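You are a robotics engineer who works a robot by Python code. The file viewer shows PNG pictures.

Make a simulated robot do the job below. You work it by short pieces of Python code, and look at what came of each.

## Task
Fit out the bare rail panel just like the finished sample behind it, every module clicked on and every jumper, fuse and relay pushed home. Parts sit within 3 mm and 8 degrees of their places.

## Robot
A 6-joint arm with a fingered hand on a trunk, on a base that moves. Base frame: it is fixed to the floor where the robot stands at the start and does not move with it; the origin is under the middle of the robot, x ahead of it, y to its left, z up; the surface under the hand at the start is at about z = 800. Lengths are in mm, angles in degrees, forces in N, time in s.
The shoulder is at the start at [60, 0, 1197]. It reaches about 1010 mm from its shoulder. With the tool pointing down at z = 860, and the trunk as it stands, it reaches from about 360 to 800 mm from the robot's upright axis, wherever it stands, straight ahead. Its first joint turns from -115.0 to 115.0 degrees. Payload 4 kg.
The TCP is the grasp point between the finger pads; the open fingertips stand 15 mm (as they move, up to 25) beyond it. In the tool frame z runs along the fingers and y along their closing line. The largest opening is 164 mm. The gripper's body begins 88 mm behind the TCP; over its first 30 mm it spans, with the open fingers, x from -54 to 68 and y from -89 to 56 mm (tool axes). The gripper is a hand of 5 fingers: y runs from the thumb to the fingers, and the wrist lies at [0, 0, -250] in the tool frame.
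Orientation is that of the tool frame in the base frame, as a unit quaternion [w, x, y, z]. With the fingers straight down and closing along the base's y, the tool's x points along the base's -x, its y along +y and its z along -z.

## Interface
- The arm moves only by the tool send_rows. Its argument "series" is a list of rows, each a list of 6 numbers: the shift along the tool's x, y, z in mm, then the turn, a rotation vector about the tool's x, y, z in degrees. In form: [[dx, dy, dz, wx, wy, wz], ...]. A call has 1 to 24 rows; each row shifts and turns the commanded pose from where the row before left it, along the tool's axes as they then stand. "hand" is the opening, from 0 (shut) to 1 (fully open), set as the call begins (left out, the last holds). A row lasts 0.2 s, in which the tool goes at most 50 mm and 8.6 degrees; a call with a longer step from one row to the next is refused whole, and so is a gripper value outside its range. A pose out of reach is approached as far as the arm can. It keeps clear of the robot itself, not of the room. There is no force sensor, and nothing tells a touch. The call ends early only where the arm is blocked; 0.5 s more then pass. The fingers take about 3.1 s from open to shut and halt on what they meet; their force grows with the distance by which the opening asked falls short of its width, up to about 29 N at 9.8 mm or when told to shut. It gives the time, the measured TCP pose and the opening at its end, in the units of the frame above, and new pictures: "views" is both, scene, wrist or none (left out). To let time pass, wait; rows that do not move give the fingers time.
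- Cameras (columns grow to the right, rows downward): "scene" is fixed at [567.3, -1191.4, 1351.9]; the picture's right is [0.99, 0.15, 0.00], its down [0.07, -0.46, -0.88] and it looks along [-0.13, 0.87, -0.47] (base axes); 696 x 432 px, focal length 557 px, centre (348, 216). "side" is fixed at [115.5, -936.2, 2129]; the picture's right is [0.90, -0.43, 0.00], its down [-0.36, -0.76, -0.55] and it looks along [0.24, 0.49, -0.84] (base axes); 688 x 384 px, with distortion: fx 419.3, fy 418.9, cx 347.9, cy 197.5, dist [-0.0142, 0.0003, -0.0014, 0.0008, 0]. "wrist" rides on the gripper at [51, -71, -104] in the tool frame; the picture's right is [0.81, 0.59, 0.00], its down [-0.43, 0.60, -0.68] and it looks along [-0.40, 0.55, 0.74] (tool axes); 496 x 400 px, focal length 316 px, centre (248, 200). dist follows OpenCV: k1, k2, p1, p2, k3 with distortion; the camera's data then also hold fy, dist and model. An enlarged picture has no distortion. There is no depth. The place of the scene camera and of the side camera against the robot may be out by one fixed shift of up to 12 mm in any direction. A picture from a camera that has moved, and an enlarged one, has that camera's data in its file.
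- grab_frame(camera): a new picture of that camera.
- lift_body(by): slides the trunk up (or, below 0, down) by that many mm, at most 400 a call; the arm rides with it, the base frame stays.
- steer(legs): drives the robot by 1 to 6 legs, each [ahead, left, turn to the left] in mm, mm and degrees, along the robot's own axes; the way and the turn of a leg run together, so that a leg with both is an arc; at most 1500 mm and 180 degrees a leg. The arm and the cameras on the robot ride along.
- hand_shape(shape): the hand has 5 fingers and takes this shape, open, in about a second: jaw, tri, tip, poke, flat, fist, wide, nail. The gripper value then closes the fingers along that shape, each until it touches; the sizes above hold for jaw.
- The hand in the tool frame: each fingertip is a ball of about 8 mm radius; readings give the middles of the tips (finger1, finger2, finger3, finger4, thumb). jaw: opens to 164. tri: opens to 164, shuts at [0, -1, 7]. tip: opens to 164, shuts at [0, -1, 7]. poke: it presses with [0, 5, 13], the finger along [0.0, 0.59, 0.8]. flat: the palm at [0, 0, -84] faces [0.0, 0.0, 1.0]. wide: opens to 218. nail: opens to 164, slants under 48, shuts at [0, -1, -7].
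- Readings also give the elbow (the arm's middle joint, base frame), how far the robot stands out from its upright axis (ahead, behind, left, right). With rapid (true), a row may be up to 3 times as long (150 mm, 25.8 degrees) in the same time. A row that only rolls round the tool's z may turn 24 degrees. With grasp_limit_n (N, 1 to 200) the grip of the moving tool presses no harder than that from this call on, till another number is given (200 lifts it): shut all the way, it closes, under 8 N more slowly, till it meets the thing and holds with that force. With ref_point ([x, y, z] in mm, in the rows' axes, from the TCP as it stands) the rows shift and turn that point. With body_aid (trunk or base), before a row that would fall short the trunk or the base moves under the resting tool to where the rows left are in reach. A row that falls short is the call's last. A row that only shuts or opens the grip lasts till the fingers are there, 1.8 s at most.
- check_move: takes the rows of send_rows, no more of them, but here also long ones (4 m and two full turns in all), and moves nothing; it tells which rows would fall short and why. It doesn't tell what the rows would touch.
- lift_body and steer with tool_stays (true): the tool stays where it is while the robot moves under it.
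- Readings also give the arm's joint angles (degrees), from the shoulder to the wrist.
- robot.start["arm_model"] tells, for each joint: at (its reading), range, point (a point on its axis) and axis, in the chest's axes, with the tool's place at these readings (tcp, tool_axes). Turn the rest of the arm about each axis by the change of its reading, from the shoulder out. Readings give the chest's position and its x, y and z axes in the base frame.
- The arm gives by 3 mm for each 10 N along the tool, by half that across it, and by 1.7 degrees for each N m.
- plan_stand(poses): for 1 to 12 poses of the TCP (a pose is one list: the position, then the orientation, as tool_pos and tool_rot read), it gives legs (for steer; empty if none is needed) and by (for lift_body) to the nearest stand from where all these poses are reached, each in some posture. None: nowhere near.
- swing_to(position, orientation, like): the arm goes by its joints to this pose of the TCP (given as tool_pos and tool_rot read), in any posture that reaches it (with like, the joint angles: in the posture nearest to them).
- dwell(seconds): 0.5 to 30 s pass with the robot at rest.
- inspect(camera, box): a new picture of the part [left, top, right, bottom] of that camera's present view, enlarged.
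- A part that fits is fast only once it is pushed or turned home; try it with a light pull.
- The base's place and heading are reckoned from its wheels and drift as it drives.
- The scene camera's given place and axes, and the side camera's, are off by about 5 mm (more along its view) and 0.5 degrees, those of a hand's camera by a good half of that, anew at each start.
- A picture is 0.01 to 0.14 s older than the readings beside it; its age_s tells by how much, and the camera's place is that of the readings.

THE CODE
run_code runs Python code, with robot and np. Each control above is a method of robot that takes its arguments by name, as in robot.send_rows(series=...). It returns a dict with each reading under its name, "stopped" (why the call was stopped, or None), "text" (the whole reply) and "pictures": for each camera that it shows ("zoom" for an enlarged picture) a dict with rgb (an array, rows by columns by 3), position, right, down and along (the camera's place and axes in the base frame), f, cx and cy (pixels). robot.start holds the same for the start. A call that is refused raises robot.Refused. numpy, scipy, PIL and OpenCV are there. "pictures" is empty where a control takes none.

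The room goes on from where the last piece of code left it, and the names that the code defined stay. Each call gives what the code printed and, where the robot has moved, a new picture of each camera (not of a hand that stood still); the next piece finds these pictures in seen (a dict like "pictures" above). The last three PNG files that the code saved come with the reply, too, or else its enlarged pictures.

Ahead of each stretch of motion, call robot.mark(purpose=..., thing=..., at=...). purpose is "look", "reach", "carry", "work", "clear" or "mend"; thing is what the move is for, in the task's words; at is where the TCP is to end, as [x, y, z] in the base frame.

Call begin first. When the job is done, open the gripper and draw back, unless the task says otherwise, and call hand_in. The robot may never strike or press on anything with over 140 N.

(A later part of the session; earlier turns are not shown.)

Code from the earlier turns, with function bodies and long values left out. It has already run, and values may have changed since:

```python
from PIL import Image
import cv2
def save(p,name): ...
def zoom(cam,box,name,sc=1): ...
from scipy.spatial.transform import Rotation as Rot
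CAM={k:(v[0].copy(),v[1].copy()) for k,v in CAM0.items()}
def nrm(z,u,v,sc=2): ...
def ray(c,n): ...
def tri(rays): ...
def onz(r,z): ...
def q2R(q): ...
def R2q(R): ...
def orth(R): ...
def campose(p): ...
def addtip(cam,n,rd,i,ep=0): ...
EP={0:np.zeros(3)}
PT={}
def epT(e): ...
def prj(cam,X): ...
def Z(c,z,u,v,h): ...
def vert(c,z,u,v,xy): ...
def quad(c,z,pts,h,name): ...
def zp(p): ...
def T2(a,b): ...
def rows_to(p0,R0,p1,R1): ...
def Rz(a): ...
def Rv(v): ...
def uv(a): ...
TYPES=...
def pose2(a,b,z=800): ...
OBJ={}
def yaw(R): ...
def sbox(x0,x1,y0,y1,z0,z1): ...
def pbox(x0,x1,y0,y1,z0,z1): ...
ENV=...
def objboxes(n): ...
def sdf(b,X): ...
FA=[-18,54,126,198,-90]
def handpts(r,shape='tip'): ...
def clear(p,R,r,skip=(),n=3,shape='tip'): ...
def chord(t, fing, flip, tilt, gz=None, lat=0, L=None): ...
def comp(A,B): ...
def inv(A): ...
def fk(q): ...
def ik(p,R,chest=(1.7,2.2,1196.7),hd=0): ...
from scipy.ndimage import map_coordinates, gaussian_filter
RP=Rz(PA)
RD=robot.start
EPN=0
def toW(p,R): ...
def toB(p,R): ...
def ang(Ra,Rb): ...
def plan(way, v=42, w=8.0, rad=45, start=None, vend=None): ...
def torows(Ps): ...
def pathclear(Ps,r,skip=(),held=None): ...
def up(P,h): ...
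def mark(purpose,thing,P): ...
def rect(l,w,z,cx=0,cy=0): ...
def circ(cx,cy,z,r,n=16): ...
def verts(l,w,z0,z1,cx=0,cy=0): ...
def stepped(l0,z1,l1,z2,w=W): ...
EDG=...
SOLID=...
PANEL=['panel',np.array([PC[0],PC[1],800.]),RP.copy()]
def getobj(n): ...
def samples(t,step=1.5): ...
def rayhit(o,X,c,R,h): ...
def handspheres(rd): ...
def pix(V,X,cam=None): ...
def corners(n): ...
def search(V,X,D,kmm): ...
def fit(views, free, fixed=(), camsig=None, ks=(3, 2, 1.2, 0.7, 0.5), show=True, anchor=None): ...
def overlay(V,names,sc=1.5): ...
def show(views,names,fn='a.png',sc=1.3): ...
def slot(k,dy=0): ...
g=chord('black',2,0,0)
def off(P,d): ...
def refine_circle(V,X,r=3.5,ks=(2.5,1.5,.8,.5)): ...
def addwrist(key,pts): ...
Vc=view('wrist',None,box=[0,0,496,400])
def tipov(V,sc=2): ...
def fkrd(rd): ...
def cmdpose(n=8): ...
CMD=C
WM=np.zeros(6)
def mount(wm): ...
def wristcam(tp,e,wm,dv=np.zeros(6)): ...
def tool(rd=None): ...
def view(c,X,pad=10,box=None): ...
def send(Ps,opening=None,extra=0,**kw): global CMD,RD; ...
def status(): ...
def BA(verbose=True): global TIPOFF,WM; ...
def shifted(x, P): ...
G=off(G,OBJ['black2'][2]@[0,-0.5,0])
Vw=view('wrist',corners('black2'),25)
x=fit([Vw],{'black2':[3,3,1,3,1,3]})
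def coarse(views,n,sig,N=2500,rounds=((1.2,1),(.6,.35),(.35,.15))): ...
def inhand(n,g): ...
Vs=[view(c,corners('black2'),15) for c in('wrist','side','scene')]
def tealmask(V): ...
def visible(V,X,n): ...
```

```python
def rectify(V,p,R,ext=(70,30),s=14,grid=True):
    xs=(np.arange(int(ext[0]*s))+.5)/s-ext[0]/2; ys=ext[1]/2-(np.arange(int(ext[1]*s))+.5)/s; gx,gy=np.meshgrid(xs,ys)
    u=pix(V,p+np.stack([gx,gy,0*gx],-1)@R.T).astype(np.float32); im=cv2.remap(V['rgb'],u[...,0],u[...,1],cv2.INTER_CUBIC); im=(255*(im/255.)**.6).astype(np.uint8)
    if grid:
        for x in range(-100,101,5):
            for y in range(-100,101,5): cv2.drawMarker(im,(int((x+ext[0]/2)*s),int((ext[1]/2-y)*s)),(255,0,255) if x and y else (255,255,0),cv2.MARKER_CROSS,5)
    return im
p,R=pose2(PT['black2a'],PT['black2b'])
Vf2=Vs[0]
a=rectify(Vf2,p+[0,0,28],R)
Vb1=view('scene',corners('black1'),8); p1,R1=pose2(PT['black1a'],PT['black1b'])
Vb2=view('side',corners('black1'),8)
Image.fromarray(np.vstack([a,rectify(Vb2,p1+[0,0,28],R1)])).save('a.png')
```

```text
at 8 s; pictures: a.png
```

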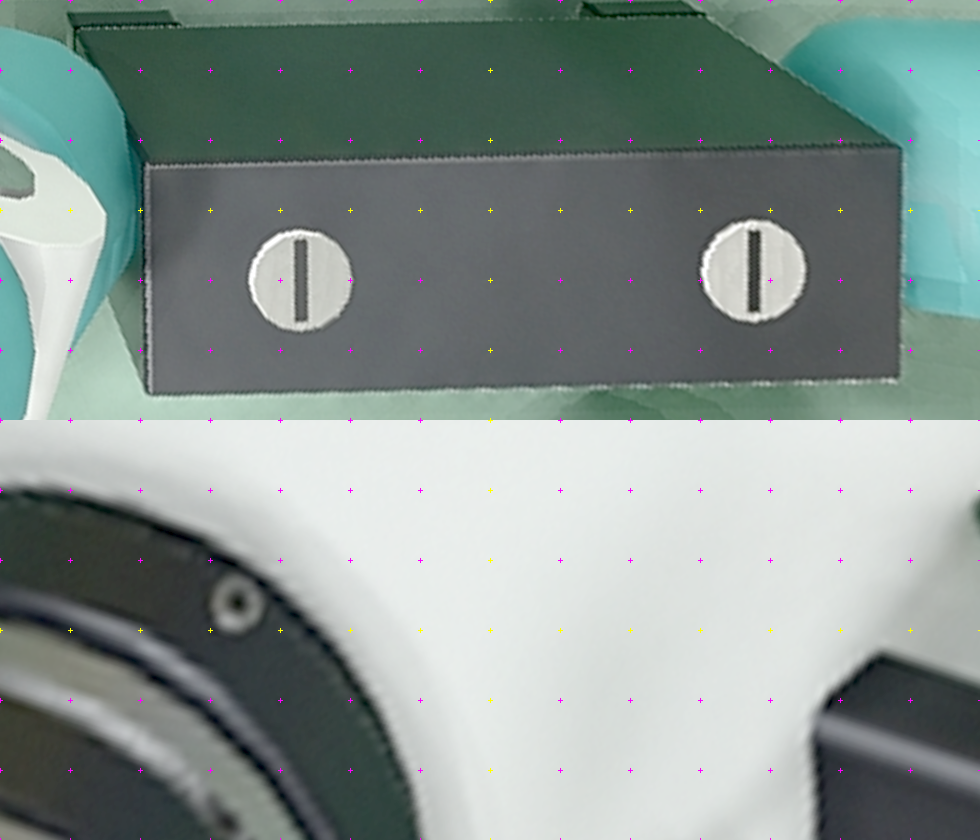

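```python
def setblack(w,l=54):
    EDG['black']=rect(l,w,28)+verts(l,w,7,28)+circ(16,0,28.2,3.5)+circ(-16,0,28.2,3.5)+[((-18,s*w/2,7),(18,s*w/2,7)) for s in(-1,1)]
    TYPES['black']['boxes']=[(l,w,7,28)]; SOLID['black']=[(np.array([0,0,17.5]),np.array([l/2,w/2,10.5]))]
Vc['cam']=CAM['w1']
Image.fromarray(np.vstack([rectify(Vc,p+[0,0,28],R),rectify(Vc,p1+[0,0,28],R1)])).save('a.png')
for w in (15.4,15.8,16.2,16.6):
    setblack(w); OBJ['black2'][1:]=[p+R@[2.3,-3,0],R@Rv([3,0,1])]
    fit(Vs[:2],{'black2':[3,3,1,6,2,3]},ks=(1.5,1,.7,.5)); inhand('black2',g)
```

```text
resid [('wrist', 'black2', 101, 0.12), ('side', 'black2', 116, 0.15)]
  black2 moved [-0.21  0.95  0.47 -0.77  0.47  0.11] -> [ 763.55 -144.64  800.51] [ 2.24  0.43 28.4 ]
  in hand vs plan: shift [ 2.16 -2.91  0.56] turn [2.24 0.41 1.1 ]
 resid [('wrist', 'black2', 122, 0.24), ('side', 'black2', 111, 0.16)]
  black2 moved [-0.46  0.97  1.09 -1.03  0.22  0.01] -> [ 763.45 -144.81  801.13] [ 1.97  0.2  28.29]
  in hand vs plan: shift [ 1.9  -2.93  1.18] turn [1.97 0.17 0.99]
 resid [('wrist', 'black2', 134, 0.17), ('side', 'black2', 119, 0.19)]
  black2 moved [-0.67  1.04  1.68 -1.21  0.27  0.1 ] -> [ 763.26 -144.94  801.71] [ 1.79  0.24 28.37]
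  in hand vs plan: shift [ 1.69 -2.89  1.77] turn [1.79 0.22 1.07]
 resid [('wrist', 'black2', 134, 0.07), ('side', 'black2', 135, 0.28)]
  black2 moved [-0.8   1.21  1.97 -0.91  0.37  0.2 ] -> [ 762.99 -144.79  802.02] [ 2.09  0.34 28.48]
  in hand vs plan: shift [ 1.56 -2.74  2.07] turn [2.1  0.31 1.18]
at 8 s; pictures: a.png
```

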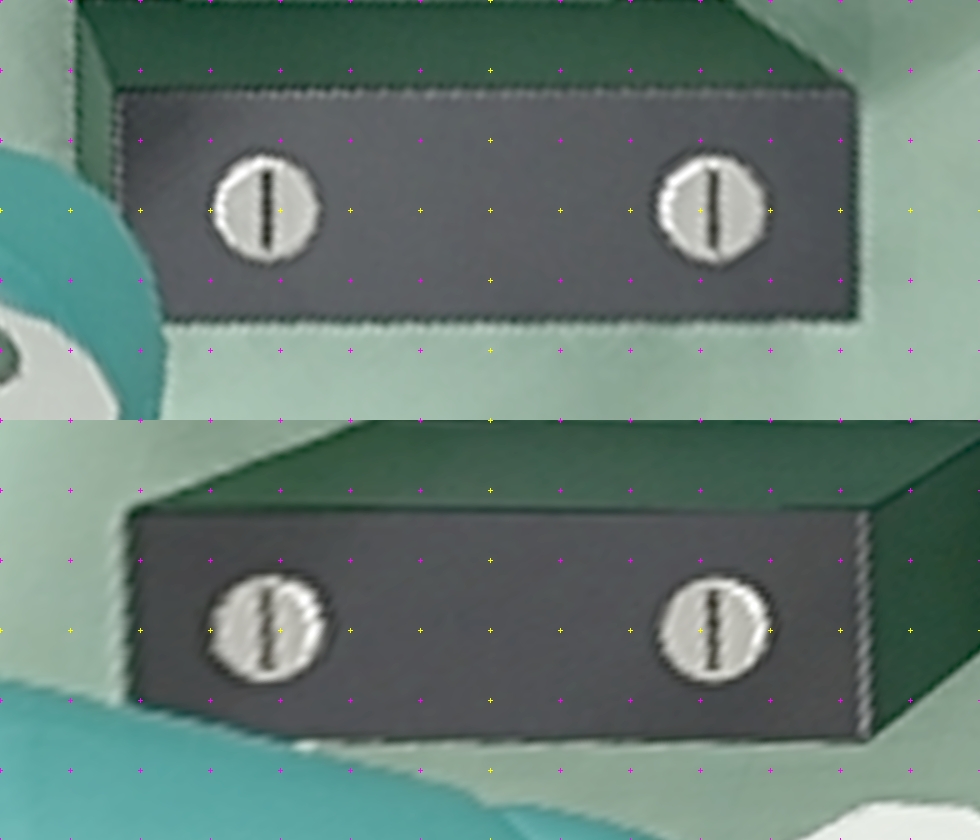

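```python
setblack(16.8,53.3); TYPES['black']['L']=53.3
fit(Vs[:2],{'black2':[3,3,1,6,2,3]},ks=(1,.7,.5)); inhand('black2',g)
def handpts(r,shape='tip'):
    # r: one radius for the three working tips, or the five tips as read
    if np.ndim(r)==0: T=[(117,-10),(r,7),(r,7),(117,-10),(r,7)] if shape!='jaw' else [(r,7)]*5
    else: T=[(np.hypot(t[0],t[1]),t[2]) for t in r]
    P=[];Rr=[];Lb=[]
    def seg(a,b,r0,r1,l,n=6):
        for s in np.linspace(0,1,n): P.append(np.array(a)*(1-s)+np.array(b)*s);Rr.append(r0*(1-s)+r1*s);Lb.append(l)
    for i,a in enumerate(FA):
        u=uv(a); f=lambda rr,z:u*rr+[0,0,z]; r_,z_=T[i]; nm='f%d'%(i+1) if i<4 else 'th'
        if r_>92: seg(f(42,-88),f(r_,z_-1),11,10,nm,14); continue
        th=np.radians((15 if i==4 else 45) if r_<60 else 0); c=np.array([r_+1.5,z_-1.5]); D=c+16*np.array([np.sin(th),-np.cos(th)])
        B=np.array([42,-88.]);d=np.linalg.norm(D-B);l1,l2=55,33
        ca=np.clip((l1*l1+d*d-l2*l2)/(2*l1*d),-1,1);an=np.arctan2(D[0]-B[0],D[1]-B[1])+np.arccos(ca);K=B+l1*np.array([np.sin(an),np.cos(an)])
        seg(f(*B),f(*K),11,11,nm+'p');seg(f(*K),f(*D),11,9.5,nm+'m');seg(f(*D),f(*c),10,10,nm+'t',4)
    for a in FA: seg(uv(a)*34+[0,0,-104],uv(a)*10+[0,0,-160],23,25,'palm',4)
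    seg([0,0,-160],[0,0,-260],40,55,'wrist'); seg([55,-77,-112],[55,-77,-112],20,20,'cam',1)
    return np.array(P),np.array(Rr),Lb
def handspheres(rd):
    p,R=tool(rd); P,Rr,Lb=handpts(rd['fingertips']); return p+P@R.T,Rr
HELD=None
def hold(n):
    global HELD
    HELD=(n,comp(inv(tool()),OBJ[n][1:]))
def sync():
    if HELD: OBJ[HELD[0]][1:]=comp(tool(),HELD[1])
def toolfor(P): return comp(P,inv(HELD[1]))
def partclear(Ps):
    n,H=HELD; P=samples(OBJ[n][0],6)[0]; l=TYPES[OBJ[n][0]]['boxes'][0][0]; low=LOW.get(OBJ[n][0],0); P=np.vstack([P,[[x,y,low] for x in((-26,-19,19,26) if low==0 else (-3,3)) for y in(-6,6)]]); best={}
    B=[(k,b) for k,b in ENV.items()]+[(k,b) for k in OBJ if k!=n for b in objboxes(k)]
    for i,Q in enumerate(Ps[2:]):
        p,R=comp(Q,H); X=p+P@R.T
        for k,b in B:
            d=round(float(sdf(b,X).min()),1)
            if k not in best or d<best[k][0]: best[k]=(d,k,i+2)
    return sorted(best.values())[:4]
LOW={'relay':-12,'jb':-14,'jr':-14,'fuse':-22}
hold('black2'); T0=tool()
S=toolfor(slot(1)); H=off(S,RP@[0,-4,12])
Ps=plan([off(T0,[3,4,30]),off(T0,[0,55,125]),(np.array([480,-150,945]),H[1]),off(H,[0,-5,45]),H],rad=40)
c1=pathclear(Ps,RD['fingertips'],['black2']); c2=partclear(Ps); print(len(Ps),c1,c2)
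assert c1[0][0]>6 and c2[0][0]>2
mark('carry','black end clamp module',S)
send(Ps); sync()
Vs=[view(c,corners('black2'),p_) for c,p_ in(('wrist',30),('scene',22),('side',22))]
show(Vs,['black2','panel'],'a.png',1)
```

```text
resid [('wrist', 'black2', 141, 0.1), ('side', 'black2', 139, 0.15)]
  black2 moved [-0.16  0.07  0.21 -0.03  0.29 -0.01] -> [ 762.74 -144.87  802.23] [ 2.06  0.62 28.47]
  in hand vs plan: shift [ 1.4  -2.68  2.28] turn [2.06 0.6  1.17]
18 [(-4.8, 'smods', 'f4', 7), (12.7, 'spanel', 'thp', 1), (13.4, 'stopF', 'tht', 17), (14.1, 'white2', 'f4', 1)] [(5.1, 'rail', 17), (6.5, 'stopF', 17), (12.4, 'panel', 17), (20.4, 'table', 17)]
Traceback (most recent call last):
  File "code29", line 44, in <module>
    assert c1[0][0]>6 and c2[0][0]>2
           ^^^^^^^^^^^^^^^^^^^^^^^^^
AssertionError
at 8 s; pictures: none, as the robot has not moved
```

```python
Ps=plan([off(T0,[3,4,30]),off(T0,[0,65,135]),(np.array([500,-105,960]),H[1]),off(H,[0,-5,45]),H],rad=40)
c1=pathclear(Ps,RD['fingertips'],['black2']); c2=partclear(Ps); print(len(Ps),c1,c2)
assert c1[0][0]>6 and c2[0][0]>2
mark('carry','black end clamp module',S)
send(Ps); sync()
Vs=[view(c,corners('black2'),p_) for c,p_ in(('wrist',30),('scene',22),('side',22))]
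show(Vs,['black2','panel'],'a.png',1)
```

```text
19 [(12.7, 'spanel', 'thp', 1), (13.4, 'stopF', 'tht', 18), (14.1, 'white2', 'f4', 1), (17.0, 'smods', 'f4', 7)] [(5.1, 'rail', 18), (6.5, 'stopF', 18), (12.4, 'panel', 18), (20.4, 'table', 18)]
18 rows; t 12.4 cmd [ 331.56 -214.45  846.42] meas-cmd [ 0.24 -1.65 -1.52] [-0.23  0.03  0.12] w 48.9 tips r [36.1  25.18 33.5 ] z [7.1 4.  7.3] q [37, 30, 137, -7, 11, -7] trunk 1196.3
at 12 s; pictures: scene, wrist, side, a.png
```

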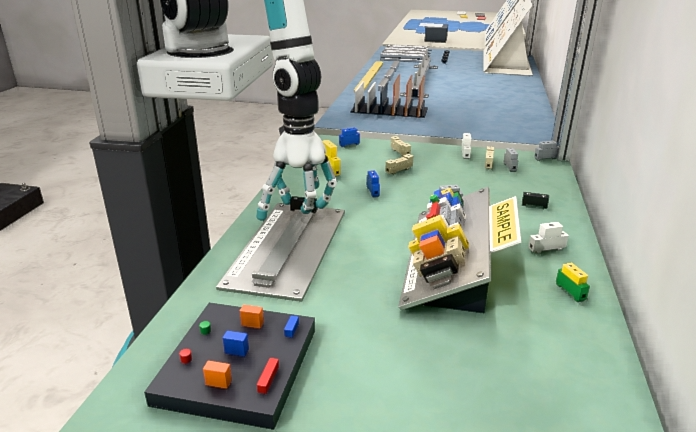

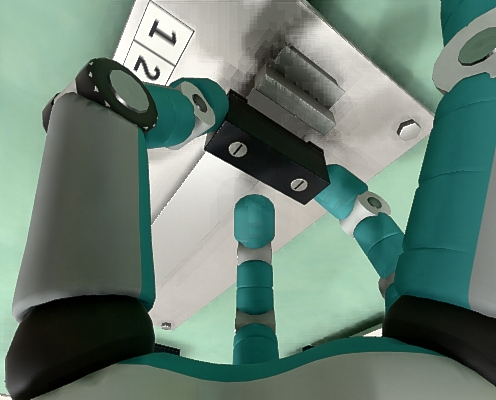

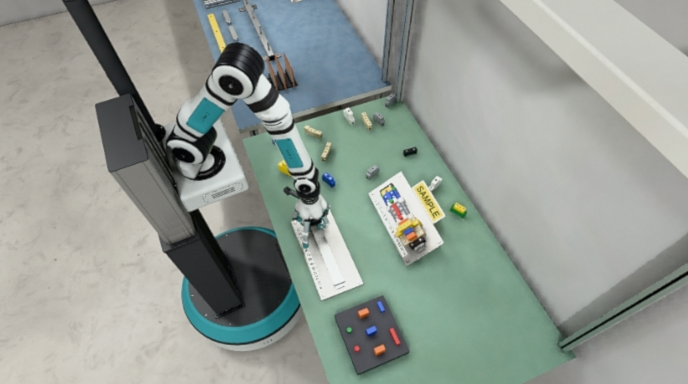

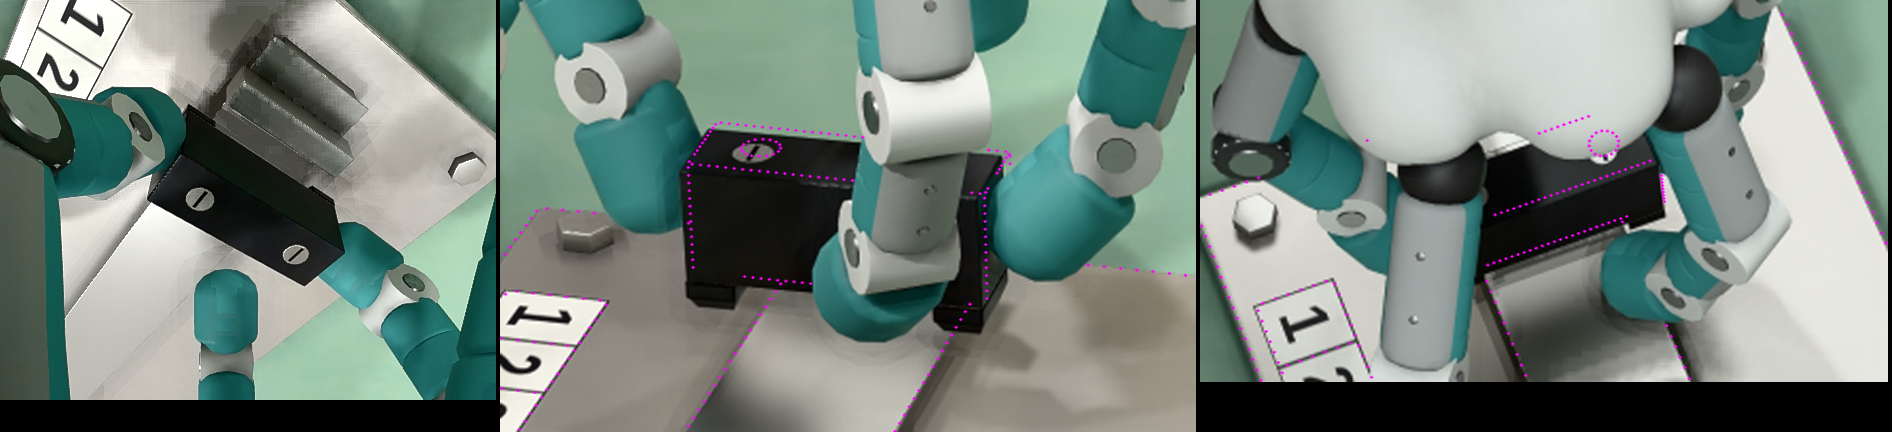

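```python
def handspheres(rd):
    p,R=tool(rd); P,Rr,Lb=handpts(rd['fingertips']); return p+P[:-1]@R.T,Rr[:-1]
Vp=[view(c,corners('panel'),5) for c in('scene','side')]
fit(Vp,{'panel':[2,2,.3,0,0,1]},ks=(1.5,1,.7))
Vs=[view('wrist',None,box=[100,0,440,274])]+[view(c,corners('black2'),p_) for c,p_ in(('wrist',8),('scene',22),('side',22))]
x=fit(Vs[:1],{},['panel'],camsig=[2,2,2,.3,.3,.3]); Vs[1]['cam']=Vs[0]['cam']
x=fit(Vs,{'black2':[3,3,3,4,2,2]},['panel'],camsig=[1,1,1,.2,.2,.2],ks=(2,1.2,.7,.5))
def vsslot(n,P):
    p,R=comp(inv(P),OBJ[n][1:]); e=Rot.from_matrix(R).as_euler('xyz',degrees=True); e[2]=(e[2]+90)%180-90; print('  ',n,'vs place',p,e); return p,e
vsslot('black2',slot(1))
show(Vs[:1],['black2','panel'],'a.png',2); show(Vs[2:],['black2','panel'],'b.png',1.2)
```

```text
resid [('scene', 'panel', 723, 0.31), ('side', 'panel', 665, 0.17)]
  panel moved [ 0.09 -0.82 -0.11  0.    0.    0.09] -> [ 326.75 -319.69  799.8 ] [ 0.    0.   -3.46]
 resid [('wrist', 'panel', 177, 0.1)]
  wrist cam corr [-1.08 -1.83  1.23 -0.18 -0.06  0.07]
 resid [('wrist', 'black2', 161, 0.08), ('wrist', 'panel', 177, 0.16), ('wrist', 'black2', 160, 0.06), ('wrist', 'panel', 62, 0.18), ('scene', 'black2', 105, 0.19), ('scene', 'panel', 74, 0.21), ('side', 'black2', 73, 0.1), ('side', 'panel', 81, 0.28)]
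  black2 moved [-0.95 -2.04 -0.01  0.69 -0.93  0.17] -> [ 332.99 -207.82  820.4 ] [ 0.69 -0.93 -3.39]
  wrist cam corr [ 0.06  0.25 -0.2  -0.14  0.01 -0.01]
   black2 vs place [-0.52 -4.96 12.1 ] [ 0.69 -0.93  0.07]
at 12 s; pictures: a.png, b.png
```

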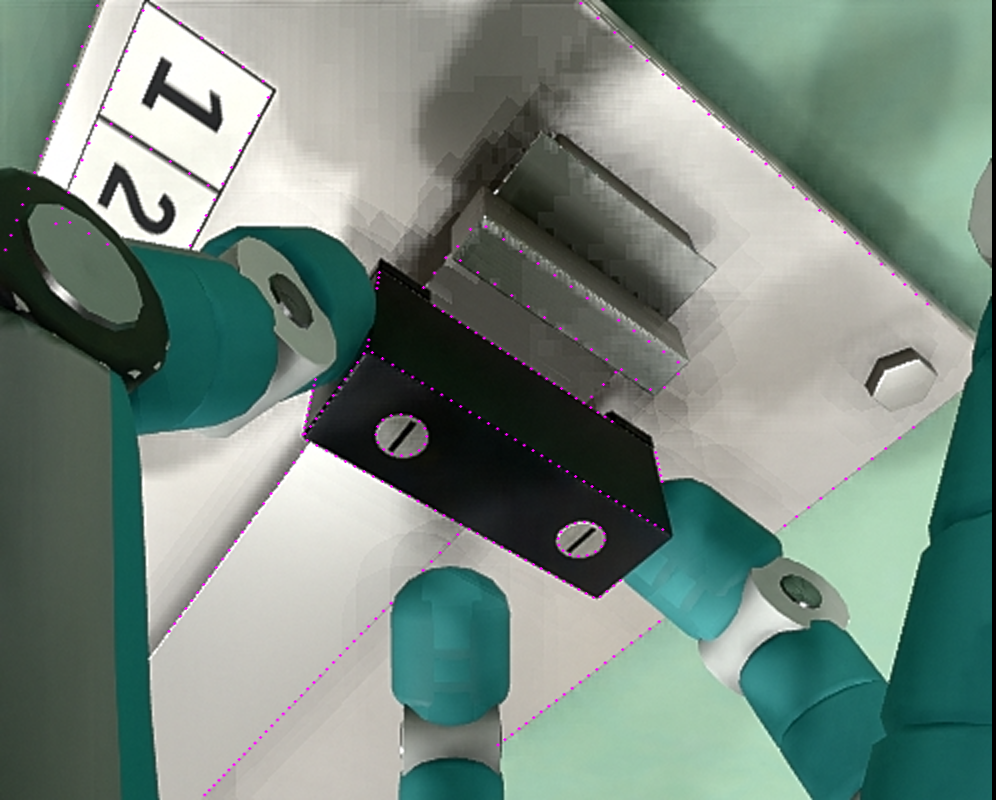

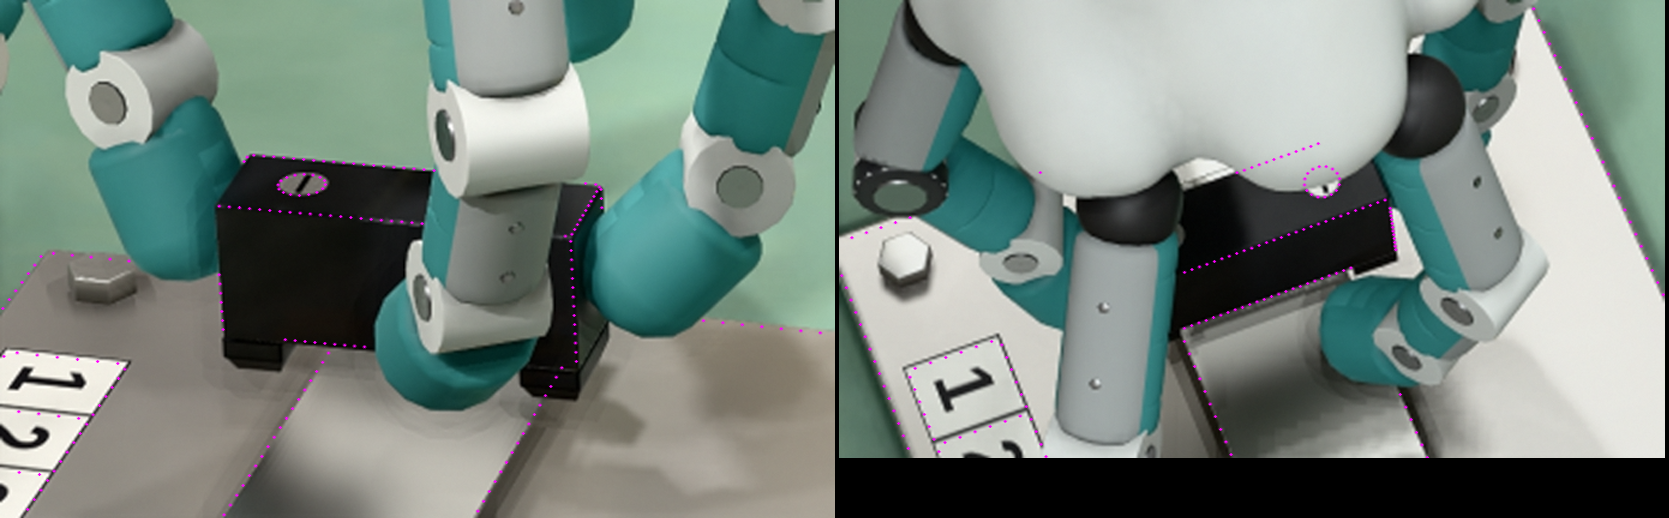

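```python
from scipy.signal import find_peaks
def prof(V,a,b,n=3000):
    X=PANEL[1]+(np.array(a,float)+np.linspace(0,1,n)[:,None]*(np.array(b,float)-a))@PANEL[2].T; u=pix(V,X); return map_coordinates(V['img'].mean(0),[u[:,1],u[:,0]],order=1,cval=np.nan)
for c in('side','scene'):
    out=[]
    for y0 in(-90,0,90):
        X=PANEL[1]+np.array([[-70,y0-48,8],[-50,y0+48,8],[-50,y0-48,8],[-70,y0+48,8]])@PANEL[2].T; V=view(c,X,3)
        for k in range(15):
            y=18*k-126
            if abs(y-y0)>45: continue
            I=sum(prof(V,[x_,y-3,8.1],[x_,y+3,8.1],121) for x_ in(-52,-53,-67.5)); I=I-np.linspace(I[:10].mean(),I[-10:].mean(),121)
            out.append((y,round((np.argmin(I)-60)*.05,2)))
    print(c,out)
V1=view('side',PANEL[1]+np.array([[-30,-150,8],[30,-110,30],[30,-150,8],[-30,-110,30]])@PANEL[2].T,3); V2=view('scene',PANEL[1]+np.array([[-30,-150,8],[30,-110,30],[30,-150,8],[-30,-110,30]])@PANEL[2].T,3)
Pq=lambda x,y,z:PANEL[1]+PANEL[2]@np.array([x,y,z],float)
Image.fromarray(np.vstack([rectify(V1,Pq(0,-130,26),PANEL[2],(60,25)),rectify(V2,Pq(0,-130,26),PANEL[2],(60,25)),rectify(Vs[0],Pq(0,130,26),PANEL[2],(60,25))])).save('a.png')
```

```text
side [(-126, np.float64(1.35)), (-108, np.float64(1.05)), (-90, np.float64(1.05)), (-72, np.float64(0.95)), (-54, np.float64(1.0)), (-36, np.float64(1.05)), (-18, np.float64(1.05)), (0, np.float64(1.05)), (18, np.float64(1.0)), (36, np.float64(1.0)), (54, np.float64(1.15)), (72, np.float64(1.1)), (90, np.float64(1.0)), (108, np.float64(1.1)), (126, np.float64(0.85))]
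scene [(-126, np.float64(1.4)), (-108, np.float64(1.2)), (-90, np.float64(1.25)), (-72, np.float64(1.25)), (-54, np.float64(1.2)), (-36, np.float64(1.2)), (-18, np.float64(1.2)), (0, np.float64(1.15)), (18, np.float64(1.1)), (36, np.float64(1.2)), (54, np.float64(1.15)), (72, np.float64(1.05)), (90, np.float64(1.1)), (108, np.float64(1.05)), (126, np.float64(1.2))]
at 12 s; pictures: a.png
```

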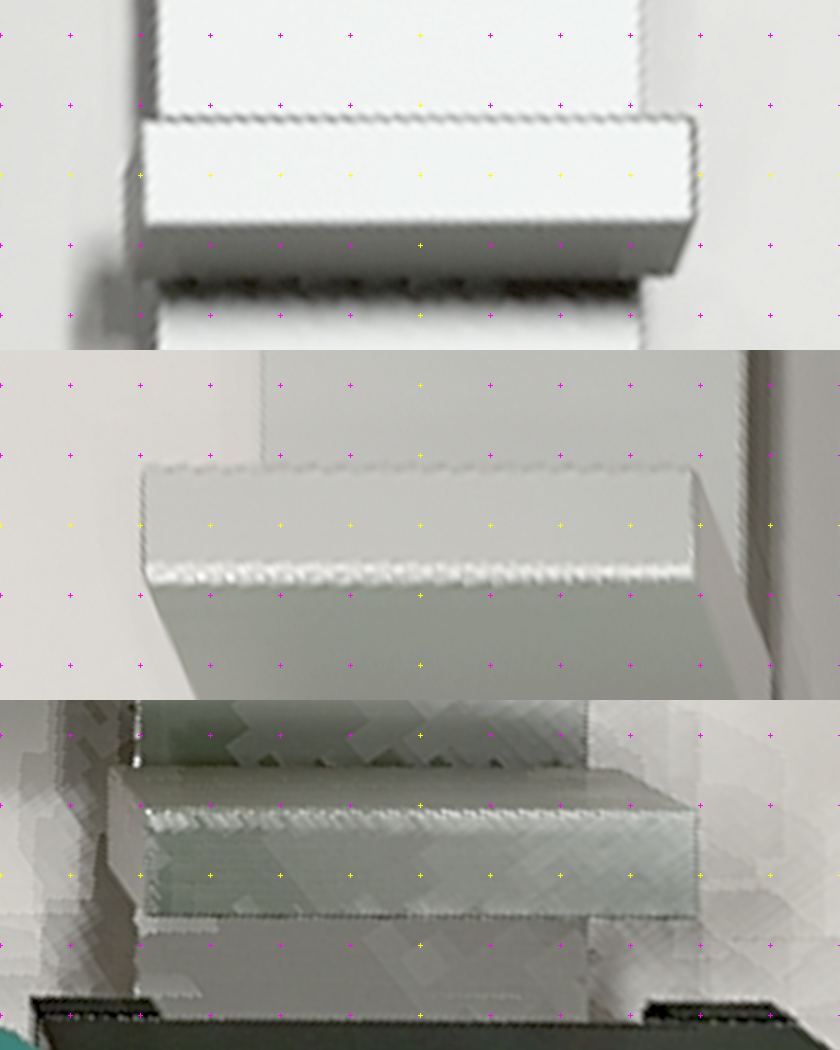

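```python
PANEL[1]=PANEL[1]+PANEL[2]@[0,1.1,0]
for c in('side','scene'):
  for y in(-100,-20,60):
    V=view(c,[Pq(-80,y-12,8),Pq(80,y+12,8),Pq(-80,y+12,8),Pq(80,y-12,8)],3); o=[]
    for x_,z_,kind in((-74.5,8,'e'),(-69,8.1,'l'),(-50.4,8.1,'l'),(-17.5,15.5,'e'),(17.5,15.5,'e'),(74.5,8,'e')):
        I=sum(prof(V,[x_-2,y+d,z_],[x_+2,y+d,z_],81) for d in range(-6,7))
        o.append(round(x_+((np.argmin(I-np.linspace(I[0],I[-1],81)) if kind=='l' else np.argmax(np.abs(np.gradient(I))))-40)*.05,2))
    print(c,y,[float(a) for a in o])
Image.fromarray(rectify(Vs[0],Pq(0,125,8),PANEL[2],(170,80),7)).save('a.png')
```

```text
side -100 [-74.4, -69.85, -50.25, -17.55, 17.1, 74.1]
side -20 [-74.65, -69.85, -50.2, -17.6, 17.1, 74.05]
side 60 [-74.55, -69.85, -52.4, -17.65, 17.55, 74.25]
scene -100 [-74.2, -70.1, -50.4, -17.75, 17.7, 74.75]
scene -20 [-74.1, -70.0, -50.2, -17.5, 17.9, 74.9]
scene 60 [-73.95, -69.95, -50.1, -17.35, 17.65, 75.05]
at 12 s; pictures: a.png
```

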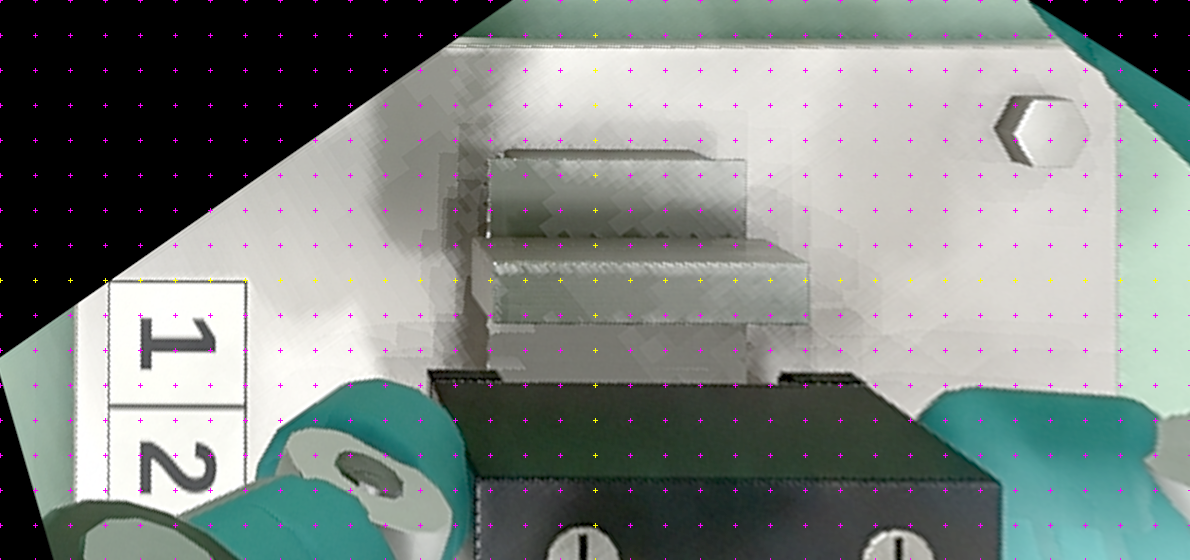

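```python
EDG['panel']=rect(19.65,251.65,8.1,-60)+[((-69,18*i-126,8.1),(-51,18*i-126,8.1)) for i in range(1,14)]+[((s*17.5,-127,15.5),(s*17.5,127,15.5)) for s in(-1,1)]+rect(39.4,7.8,26,0,131)+rect(39.4,7.8,26,0,-131)+rect(149,319,8)
SOLID['panel']=[(np.array([0,0,11.7]),np.array([17.5,142,3.8]))]+[(np.array([0,s*131,21]),np.array([19.7,3.9,5])) for s in(-1,1)]
PC=PANEL[1].copy(); RP=PANEL[2].copy(); PA=yaw(RP)
ENV.update({'panel':pbox(-75,75,-160,160,800,808),'rail':pbox(-17.5,17.5,-143,143,808,815.4),'stopF':pbox(-20,20,127,135,815,826),'stopN':pbox(-20,20,-135,-127,815,826)})
def search(V,X,D,kmm):
    u=pix(V,X); t=pix(V,X+D*.5)-u; tl=np.linalg.norm(t,axis=1); t/=tl[:,None]; nn=np.c_[-t[:,1],t[:,0]]
    sc=V['f']/((X-V['cam'][0])@V['cam'][1][2]); k=max(2.5,kmm*np.median(sc)); s=np.arange(-k-3,k+3.01,.5)
    H,Wd=V['rgb'].shape[:2]; ok=(u[:,0]>4)&(u[:,0]<Wd-5)&(u[:,1]>4)&(u[:,1]<H-5)&(tl>.12*sc)
    I=0
    for a in(-1.5,0,1.5):
        q=u[:,None]+nn[:,None]*s[None,:,None]+a*t[:,None]
        I=I+np.stack([map_coordinates(V['img'][c],[q[...,1],q[...,0]],order=1,mode='nearest') for c in range(3)],-1)/3
    G=np.linalg.norm(I[:,6:-4]-I[:,4:-6],axis=-1); m=I.mean(-1); Ln=np.maximum(0,(m[:,10:]+m[:,:-10])/2-m[:,5:-5])
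    isl=np.abs(X[:,2]-PANEL[1][2]-8.1)<.03; G=np.where(isl[:,None],Ln,G)
    s=s[5:-5]; Gw=G*np.exp(-.5*(s/k)**2)[None]
    i=Gw.argmax(1); j=np.clip(i,1,len(s)-2); a=np.arange(len(u)); g0,g1,g2=G[a,j-1],G[a,j],G[a,j+1]
    off=s[j]+.5*np.clip(.5*(g0-g2)/np.minimum(g0-2*g1+g2,-1e-9),-1,1); ok&=(i==j)&(g1>.012)
    return u+nn*off[:,None],nn,sc,ok,np.clip(g1/.05,0,1)**.5
fit(Vp,{'panel':[1,1,0,0,0,.5]},ks=(1,.7))
c0=wristcam(CMD,EP[EPN],WM)
for V in Vs[:2]: V['cam']=c0
def camcorr(V):
    c0=wristcam(V['pose'],EP[V['ep']],WM); Rc=V['cam'][1].T@c0[1]; pv=tool(V['rd'])[0]
    return np.r_[V['cam'][0]-pv-Rc@(c0[0]-pv),np.degrees(Rot.from_matrix(Rc).as_rotvec())]
x=fit(Vs[:1],{},['panel'],camsig=[2,2,2,.3,.3,.3]); Vs[1]['cam']=Vs[0]['cam']
OBJ['black2'][1]=OBJ['black2'][1]+[0,.5,0]
x=fit(Vs,{'black2':[3,3,3,4,2,2]},['panel'],camsig=[1,1,1,.2,.2,.2],ks=(1.5,1.2,.7,.5)); print(camcorr(Vs[0]))
vsslot('black2',slot(1));
```

```text
resid [('scene', 'panel', 715, 0.22), ('side', 'panel', 661, 0.21)]
  panel moved [ 0.08 -0.3  -0.    0.    0.   -0.03] -> [ 326.88 -318.9   799.8 ] [ 0.    0.   -3.49]
 resid [('wrist', 'panel', 180, 0.07)]
  wrist cam corr [-1.05 -0.56  1.62 -0.12  0.02  0.12]
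 resid [('wrist', 'black2', 161, 0.09), ('wrist', 'panel', 183, 0.08), ('wrist', 'black2', 163, 0.08), ('wrist', 'panel', 65, 0.12), ('scene', 'black2', 104, 0.13), ('scene', 'panel', 77, 0.08), ('side', 'black2', 73, 0.12), ('side', 'panel', 84, 0.15)]
  black2 moved [ 0.06  0.02 -0.44  0.33 -0.02  0.19] -> [ 333.07 -207.19  819.96] [ 1.01 -0.96 -3.2 ]
  wrist cam corr [-0.06 -0.02 -0.28 -0.06 -0.07  0.06]
[-1.11 -0.58  1.34 -0.19 -0.05  0.18]
   black2 vs place [-0.61 -5.12 11.66] [ 1.01 -0.96  0.28]
at 12 s; pictures: none, as the robot has not moved
```

```python
def truetool(V):
    x=camcorr(V); p,R=tool(); return p+x[:3],Rv(x[3:])@R
def cmdfor(n,P,V):
    # command that brings the held part n (as last measured) to P
    Tt=truetool(V); D=comp(inv(Tt),comp(P,comp(inv(OBJ[n][1:]),Tt))); return comp(tool(),D)
def look(n,fixed=('panel',),sig=[2,2,3,3,2,2],co=None,wbox=None,cams=('scene','side'),fn='a.png',pad=30,sc=1):
    Vs=[view('wrist',corners(n),pad+15) if wbox is None else view('wrist',None,box=wbox),view('wrist',corners(n),8)]+[view(c,corners(n),20) for c in cams]
    x=fit(Vs[:1],{},list(fixed),camsig=[2,2,2.5,.3,.3,.3],ks=(3,2,1.2,.7),show=False); Vs[1]['cam']=Vs[0]['cam']
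    if co is not None: coarse(Vs[1:],n,co)
    fit(Vs,{n:sig},list(fixed),camsig=[1,1,1,.2,.2,.2],ks=(1.5,1.2,.7,.5),show=False)
    fit(Vs,{n:[1,1,1,1,1,1]},list(fixed),camsig=[.5,.5,.5,.1,.1,.1],ks=(.5,),show='r')
    print('  tool true-cmd',camcorr(Vs[0]))
    if fn: show([Vs[0]]+Vs[2:],[n]+list(fixed),fn,sc)
    return Vs
_fit=fit
def fit(*a,show=True,**k):
    if show!='r': return _fit(*a,show=show,**k)
    import io,contextlib
    b=io.StringIO()
    with contextlib.redirect_stdout(b): x=_fit(*a,show=True,**k)
    print(b.getvalue().split('\n')[0].replace("'",'')); return x
S=cmdfor('black2',slot(1),Vs[0]); HELD=('black2',comp(inv(S),slot(1)))
mark('work','black end clamp module',S)
send(plan([up(S,9),S],v=6,rad=2)); sync()
Vs=look('black2',co=[1,1,3,3,2,1],wbox=[100,0,440,274]); vsslot('black2',slot(1));
```

```text
5 rows; t 13.7 cmd [ 332.94 -208.87  834.95] meas-cmd [-1.34 -0.13  1.95] [-0.13  0.08 -0.12] w 50.0 tips r [35.11 25.18 31.4 ] z [7.  4.  6.7] q [35, 32, 136, -16, 10, 3] trunk 1196.4
 resid [(wrist, black2, 135, 0.09), (wrist, panel, 155, 0.13), (wrist, black2, 136, 0.11), (wrist, panel, 50, 0.07), (scene, black2, 105, 0.09), (scene, panel, 64, 0.05), (side, black2, 72, 0.06), (side, panel, 87, 0.15)]
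  tool true-cmd [-1.1  -0.34  2.06 -0.31 -0.26 -0.1 ]
   black2 vs place [-0.06 -1.9   2.95] [-6.75  1.8  -0.72]
at 14 s; pictures: scene, wrist, side, a.png
```

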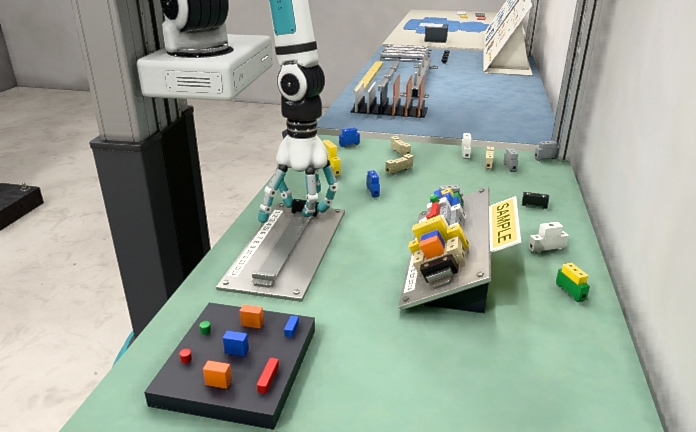

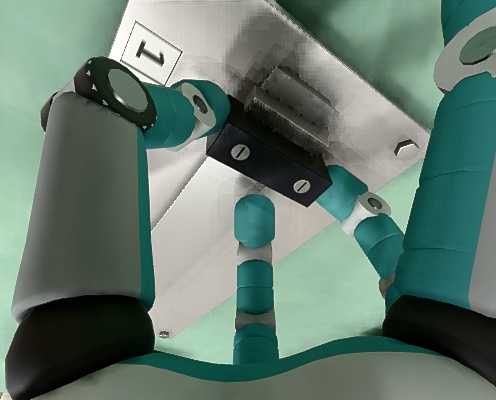

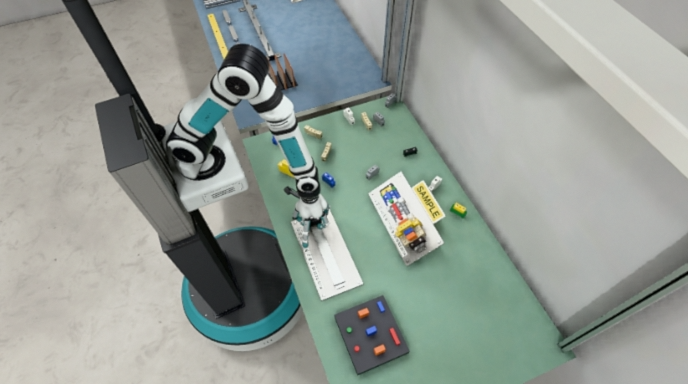

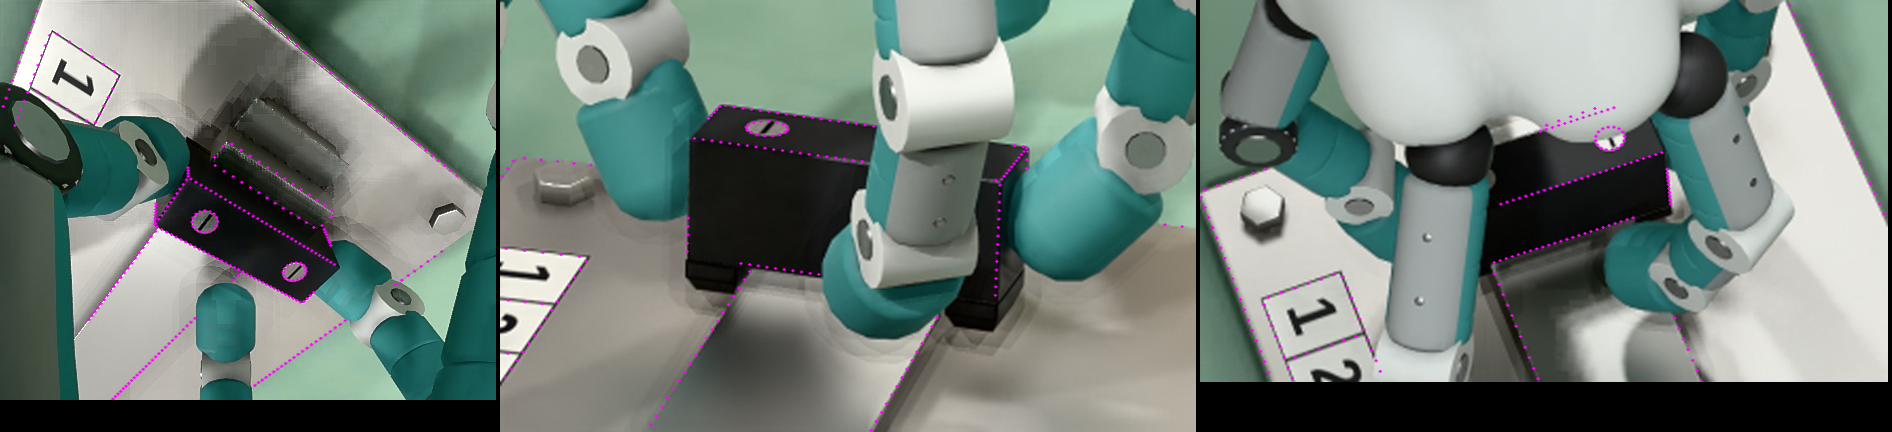

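```python
T=tool(); send(plan([off(T,RP@[0,-1.5,-1]),off(T,RP@[0,-1.5,-5])],v=2.5,rad=.5))
OBJ['black2'][1]=OBJ['black2'][1]+[0,0,-1.5]; OBJ['black2'][2]=OBJ['black2'][2]@Rv([4,-1,0])
Vs=look('black2',co=[1,1.5,2,4,2,1],wbox=[100,0,440,274]); vsslot('black2',slot(1)); print(RD['fingertips'])
```

```text
5 rows; t 15.0 cmd [ 332.85 -210.36  829.95] meas-cmd [-1.05 -1.24  3.15] [-0.07 -0.01  0.04] w 50.0 tips r [35.64 22.49 31.4 ] z [6.9 4.  6.7] q [35, 32, 136, -16, 9, 2] trunk 1197.0
 resid [(wrist, black2, 133, 0.09), (wrist, panel, 151, 0.09), (wrist, black2, 136, 0.06), (wrist, panel, 56, 0.05), (scene, black2, 104, 0.12), (scene, panel, 55, 0.06), (side, black2, 68, 0.09), (side, panel, 87, 0.15)]
  tool true-cmd [-1.   -0.01  4.24 -0.25 -0.16  0.  ]
   black2 vs place [ 0.08 -1.57  0.82] [-0.92  0.18 -0.39]
[[88.8, -28.8, 5.1], [19.7, 29.7, 6.9], [-12.5, 18.7, 4.0], [-89.1, -29.2, 5.0], [-0.3, -31.4, 6.7]]
at 15 s; pictures: scene, wrist, side, a.png
```

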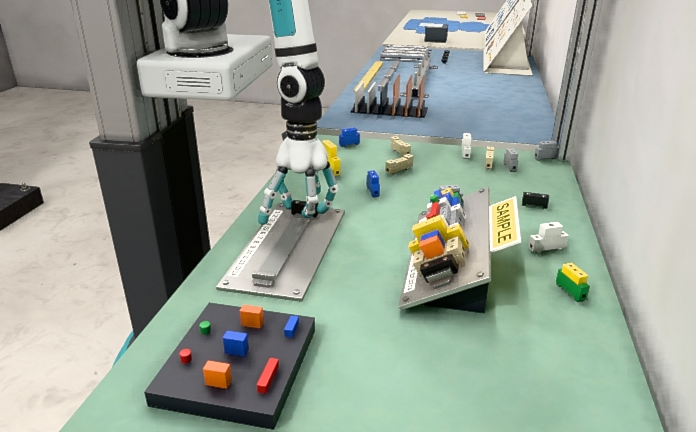

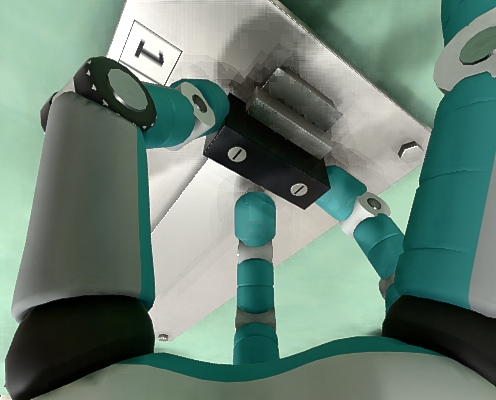

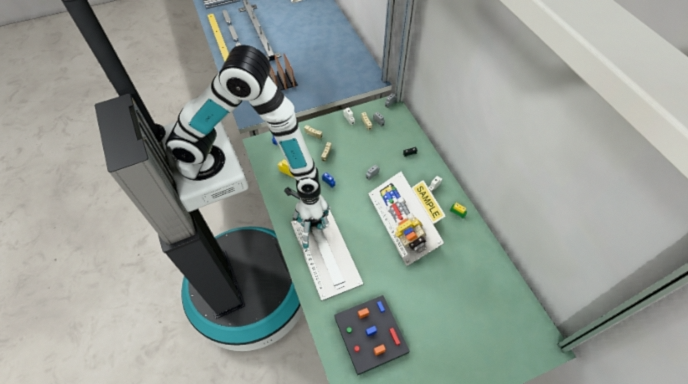

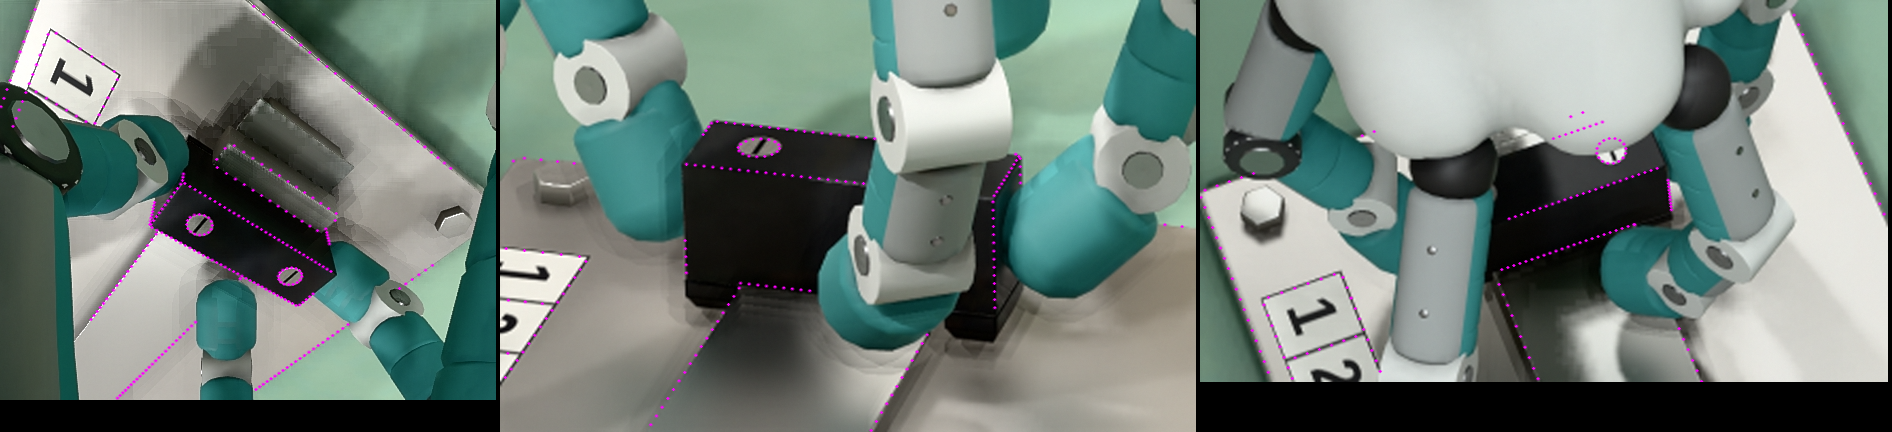

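```python
T=tool(); send(plan([off(T,RP@[0,0.3,-4])],v=2.5))
Vs=look('black2',wbox=[100,0,440,274]); vsslot('black2',slot(1)); print(RD['fingertips'])
Image.fromarray(cv2.resize((255*(Vs[2]['rgb']/255.)**.6).astype(np.uint8),None,fx=1.6,fy=1.6,interpolation=cv2.INTER_CUBIC)).save('b.png')
```

```text
4 rows; t 16.1 cmd [ 332.87 -210.07  825.95] meas-cmd [-0.87 -1.53  4.65] [ 0.09 -0.04  0.14] w 50.3 tips r [35.64 22.49 31.4 ] z [6.9 4.  6.7] q [35, 33, 136, -16, 9, 3] trunk 1197.0
 resid [(wrist, black2, 132, 0.1), (wrist, panel, 146, 0.11), (wrist, black2, 137, 0.06), (wrist, panel, 60, 0.04), (scene, black2, 95, 0.16), (scene, panel, 49, 0.09), (side, black2, 62, 0.09), (side, panel, 83, 0.14)]
  tool true-cmd [-1.22 -0.23  5.65 -0.27 -0.21  0.  ]
   black2 vs place [ 0.06 -1.51  0.7 ] [-0.49 -0.07 -0.6 ]
[[88.8, -28.8, 5.1], [19.7, 29.7, 6.9], [-12.5, 18.7, 4.0], [-89.1, -29.2, 5.0], [-0.3, -31.4, 6.7]]
at 16 s; pictures: scene, wrist, side, a.png, b.png
```

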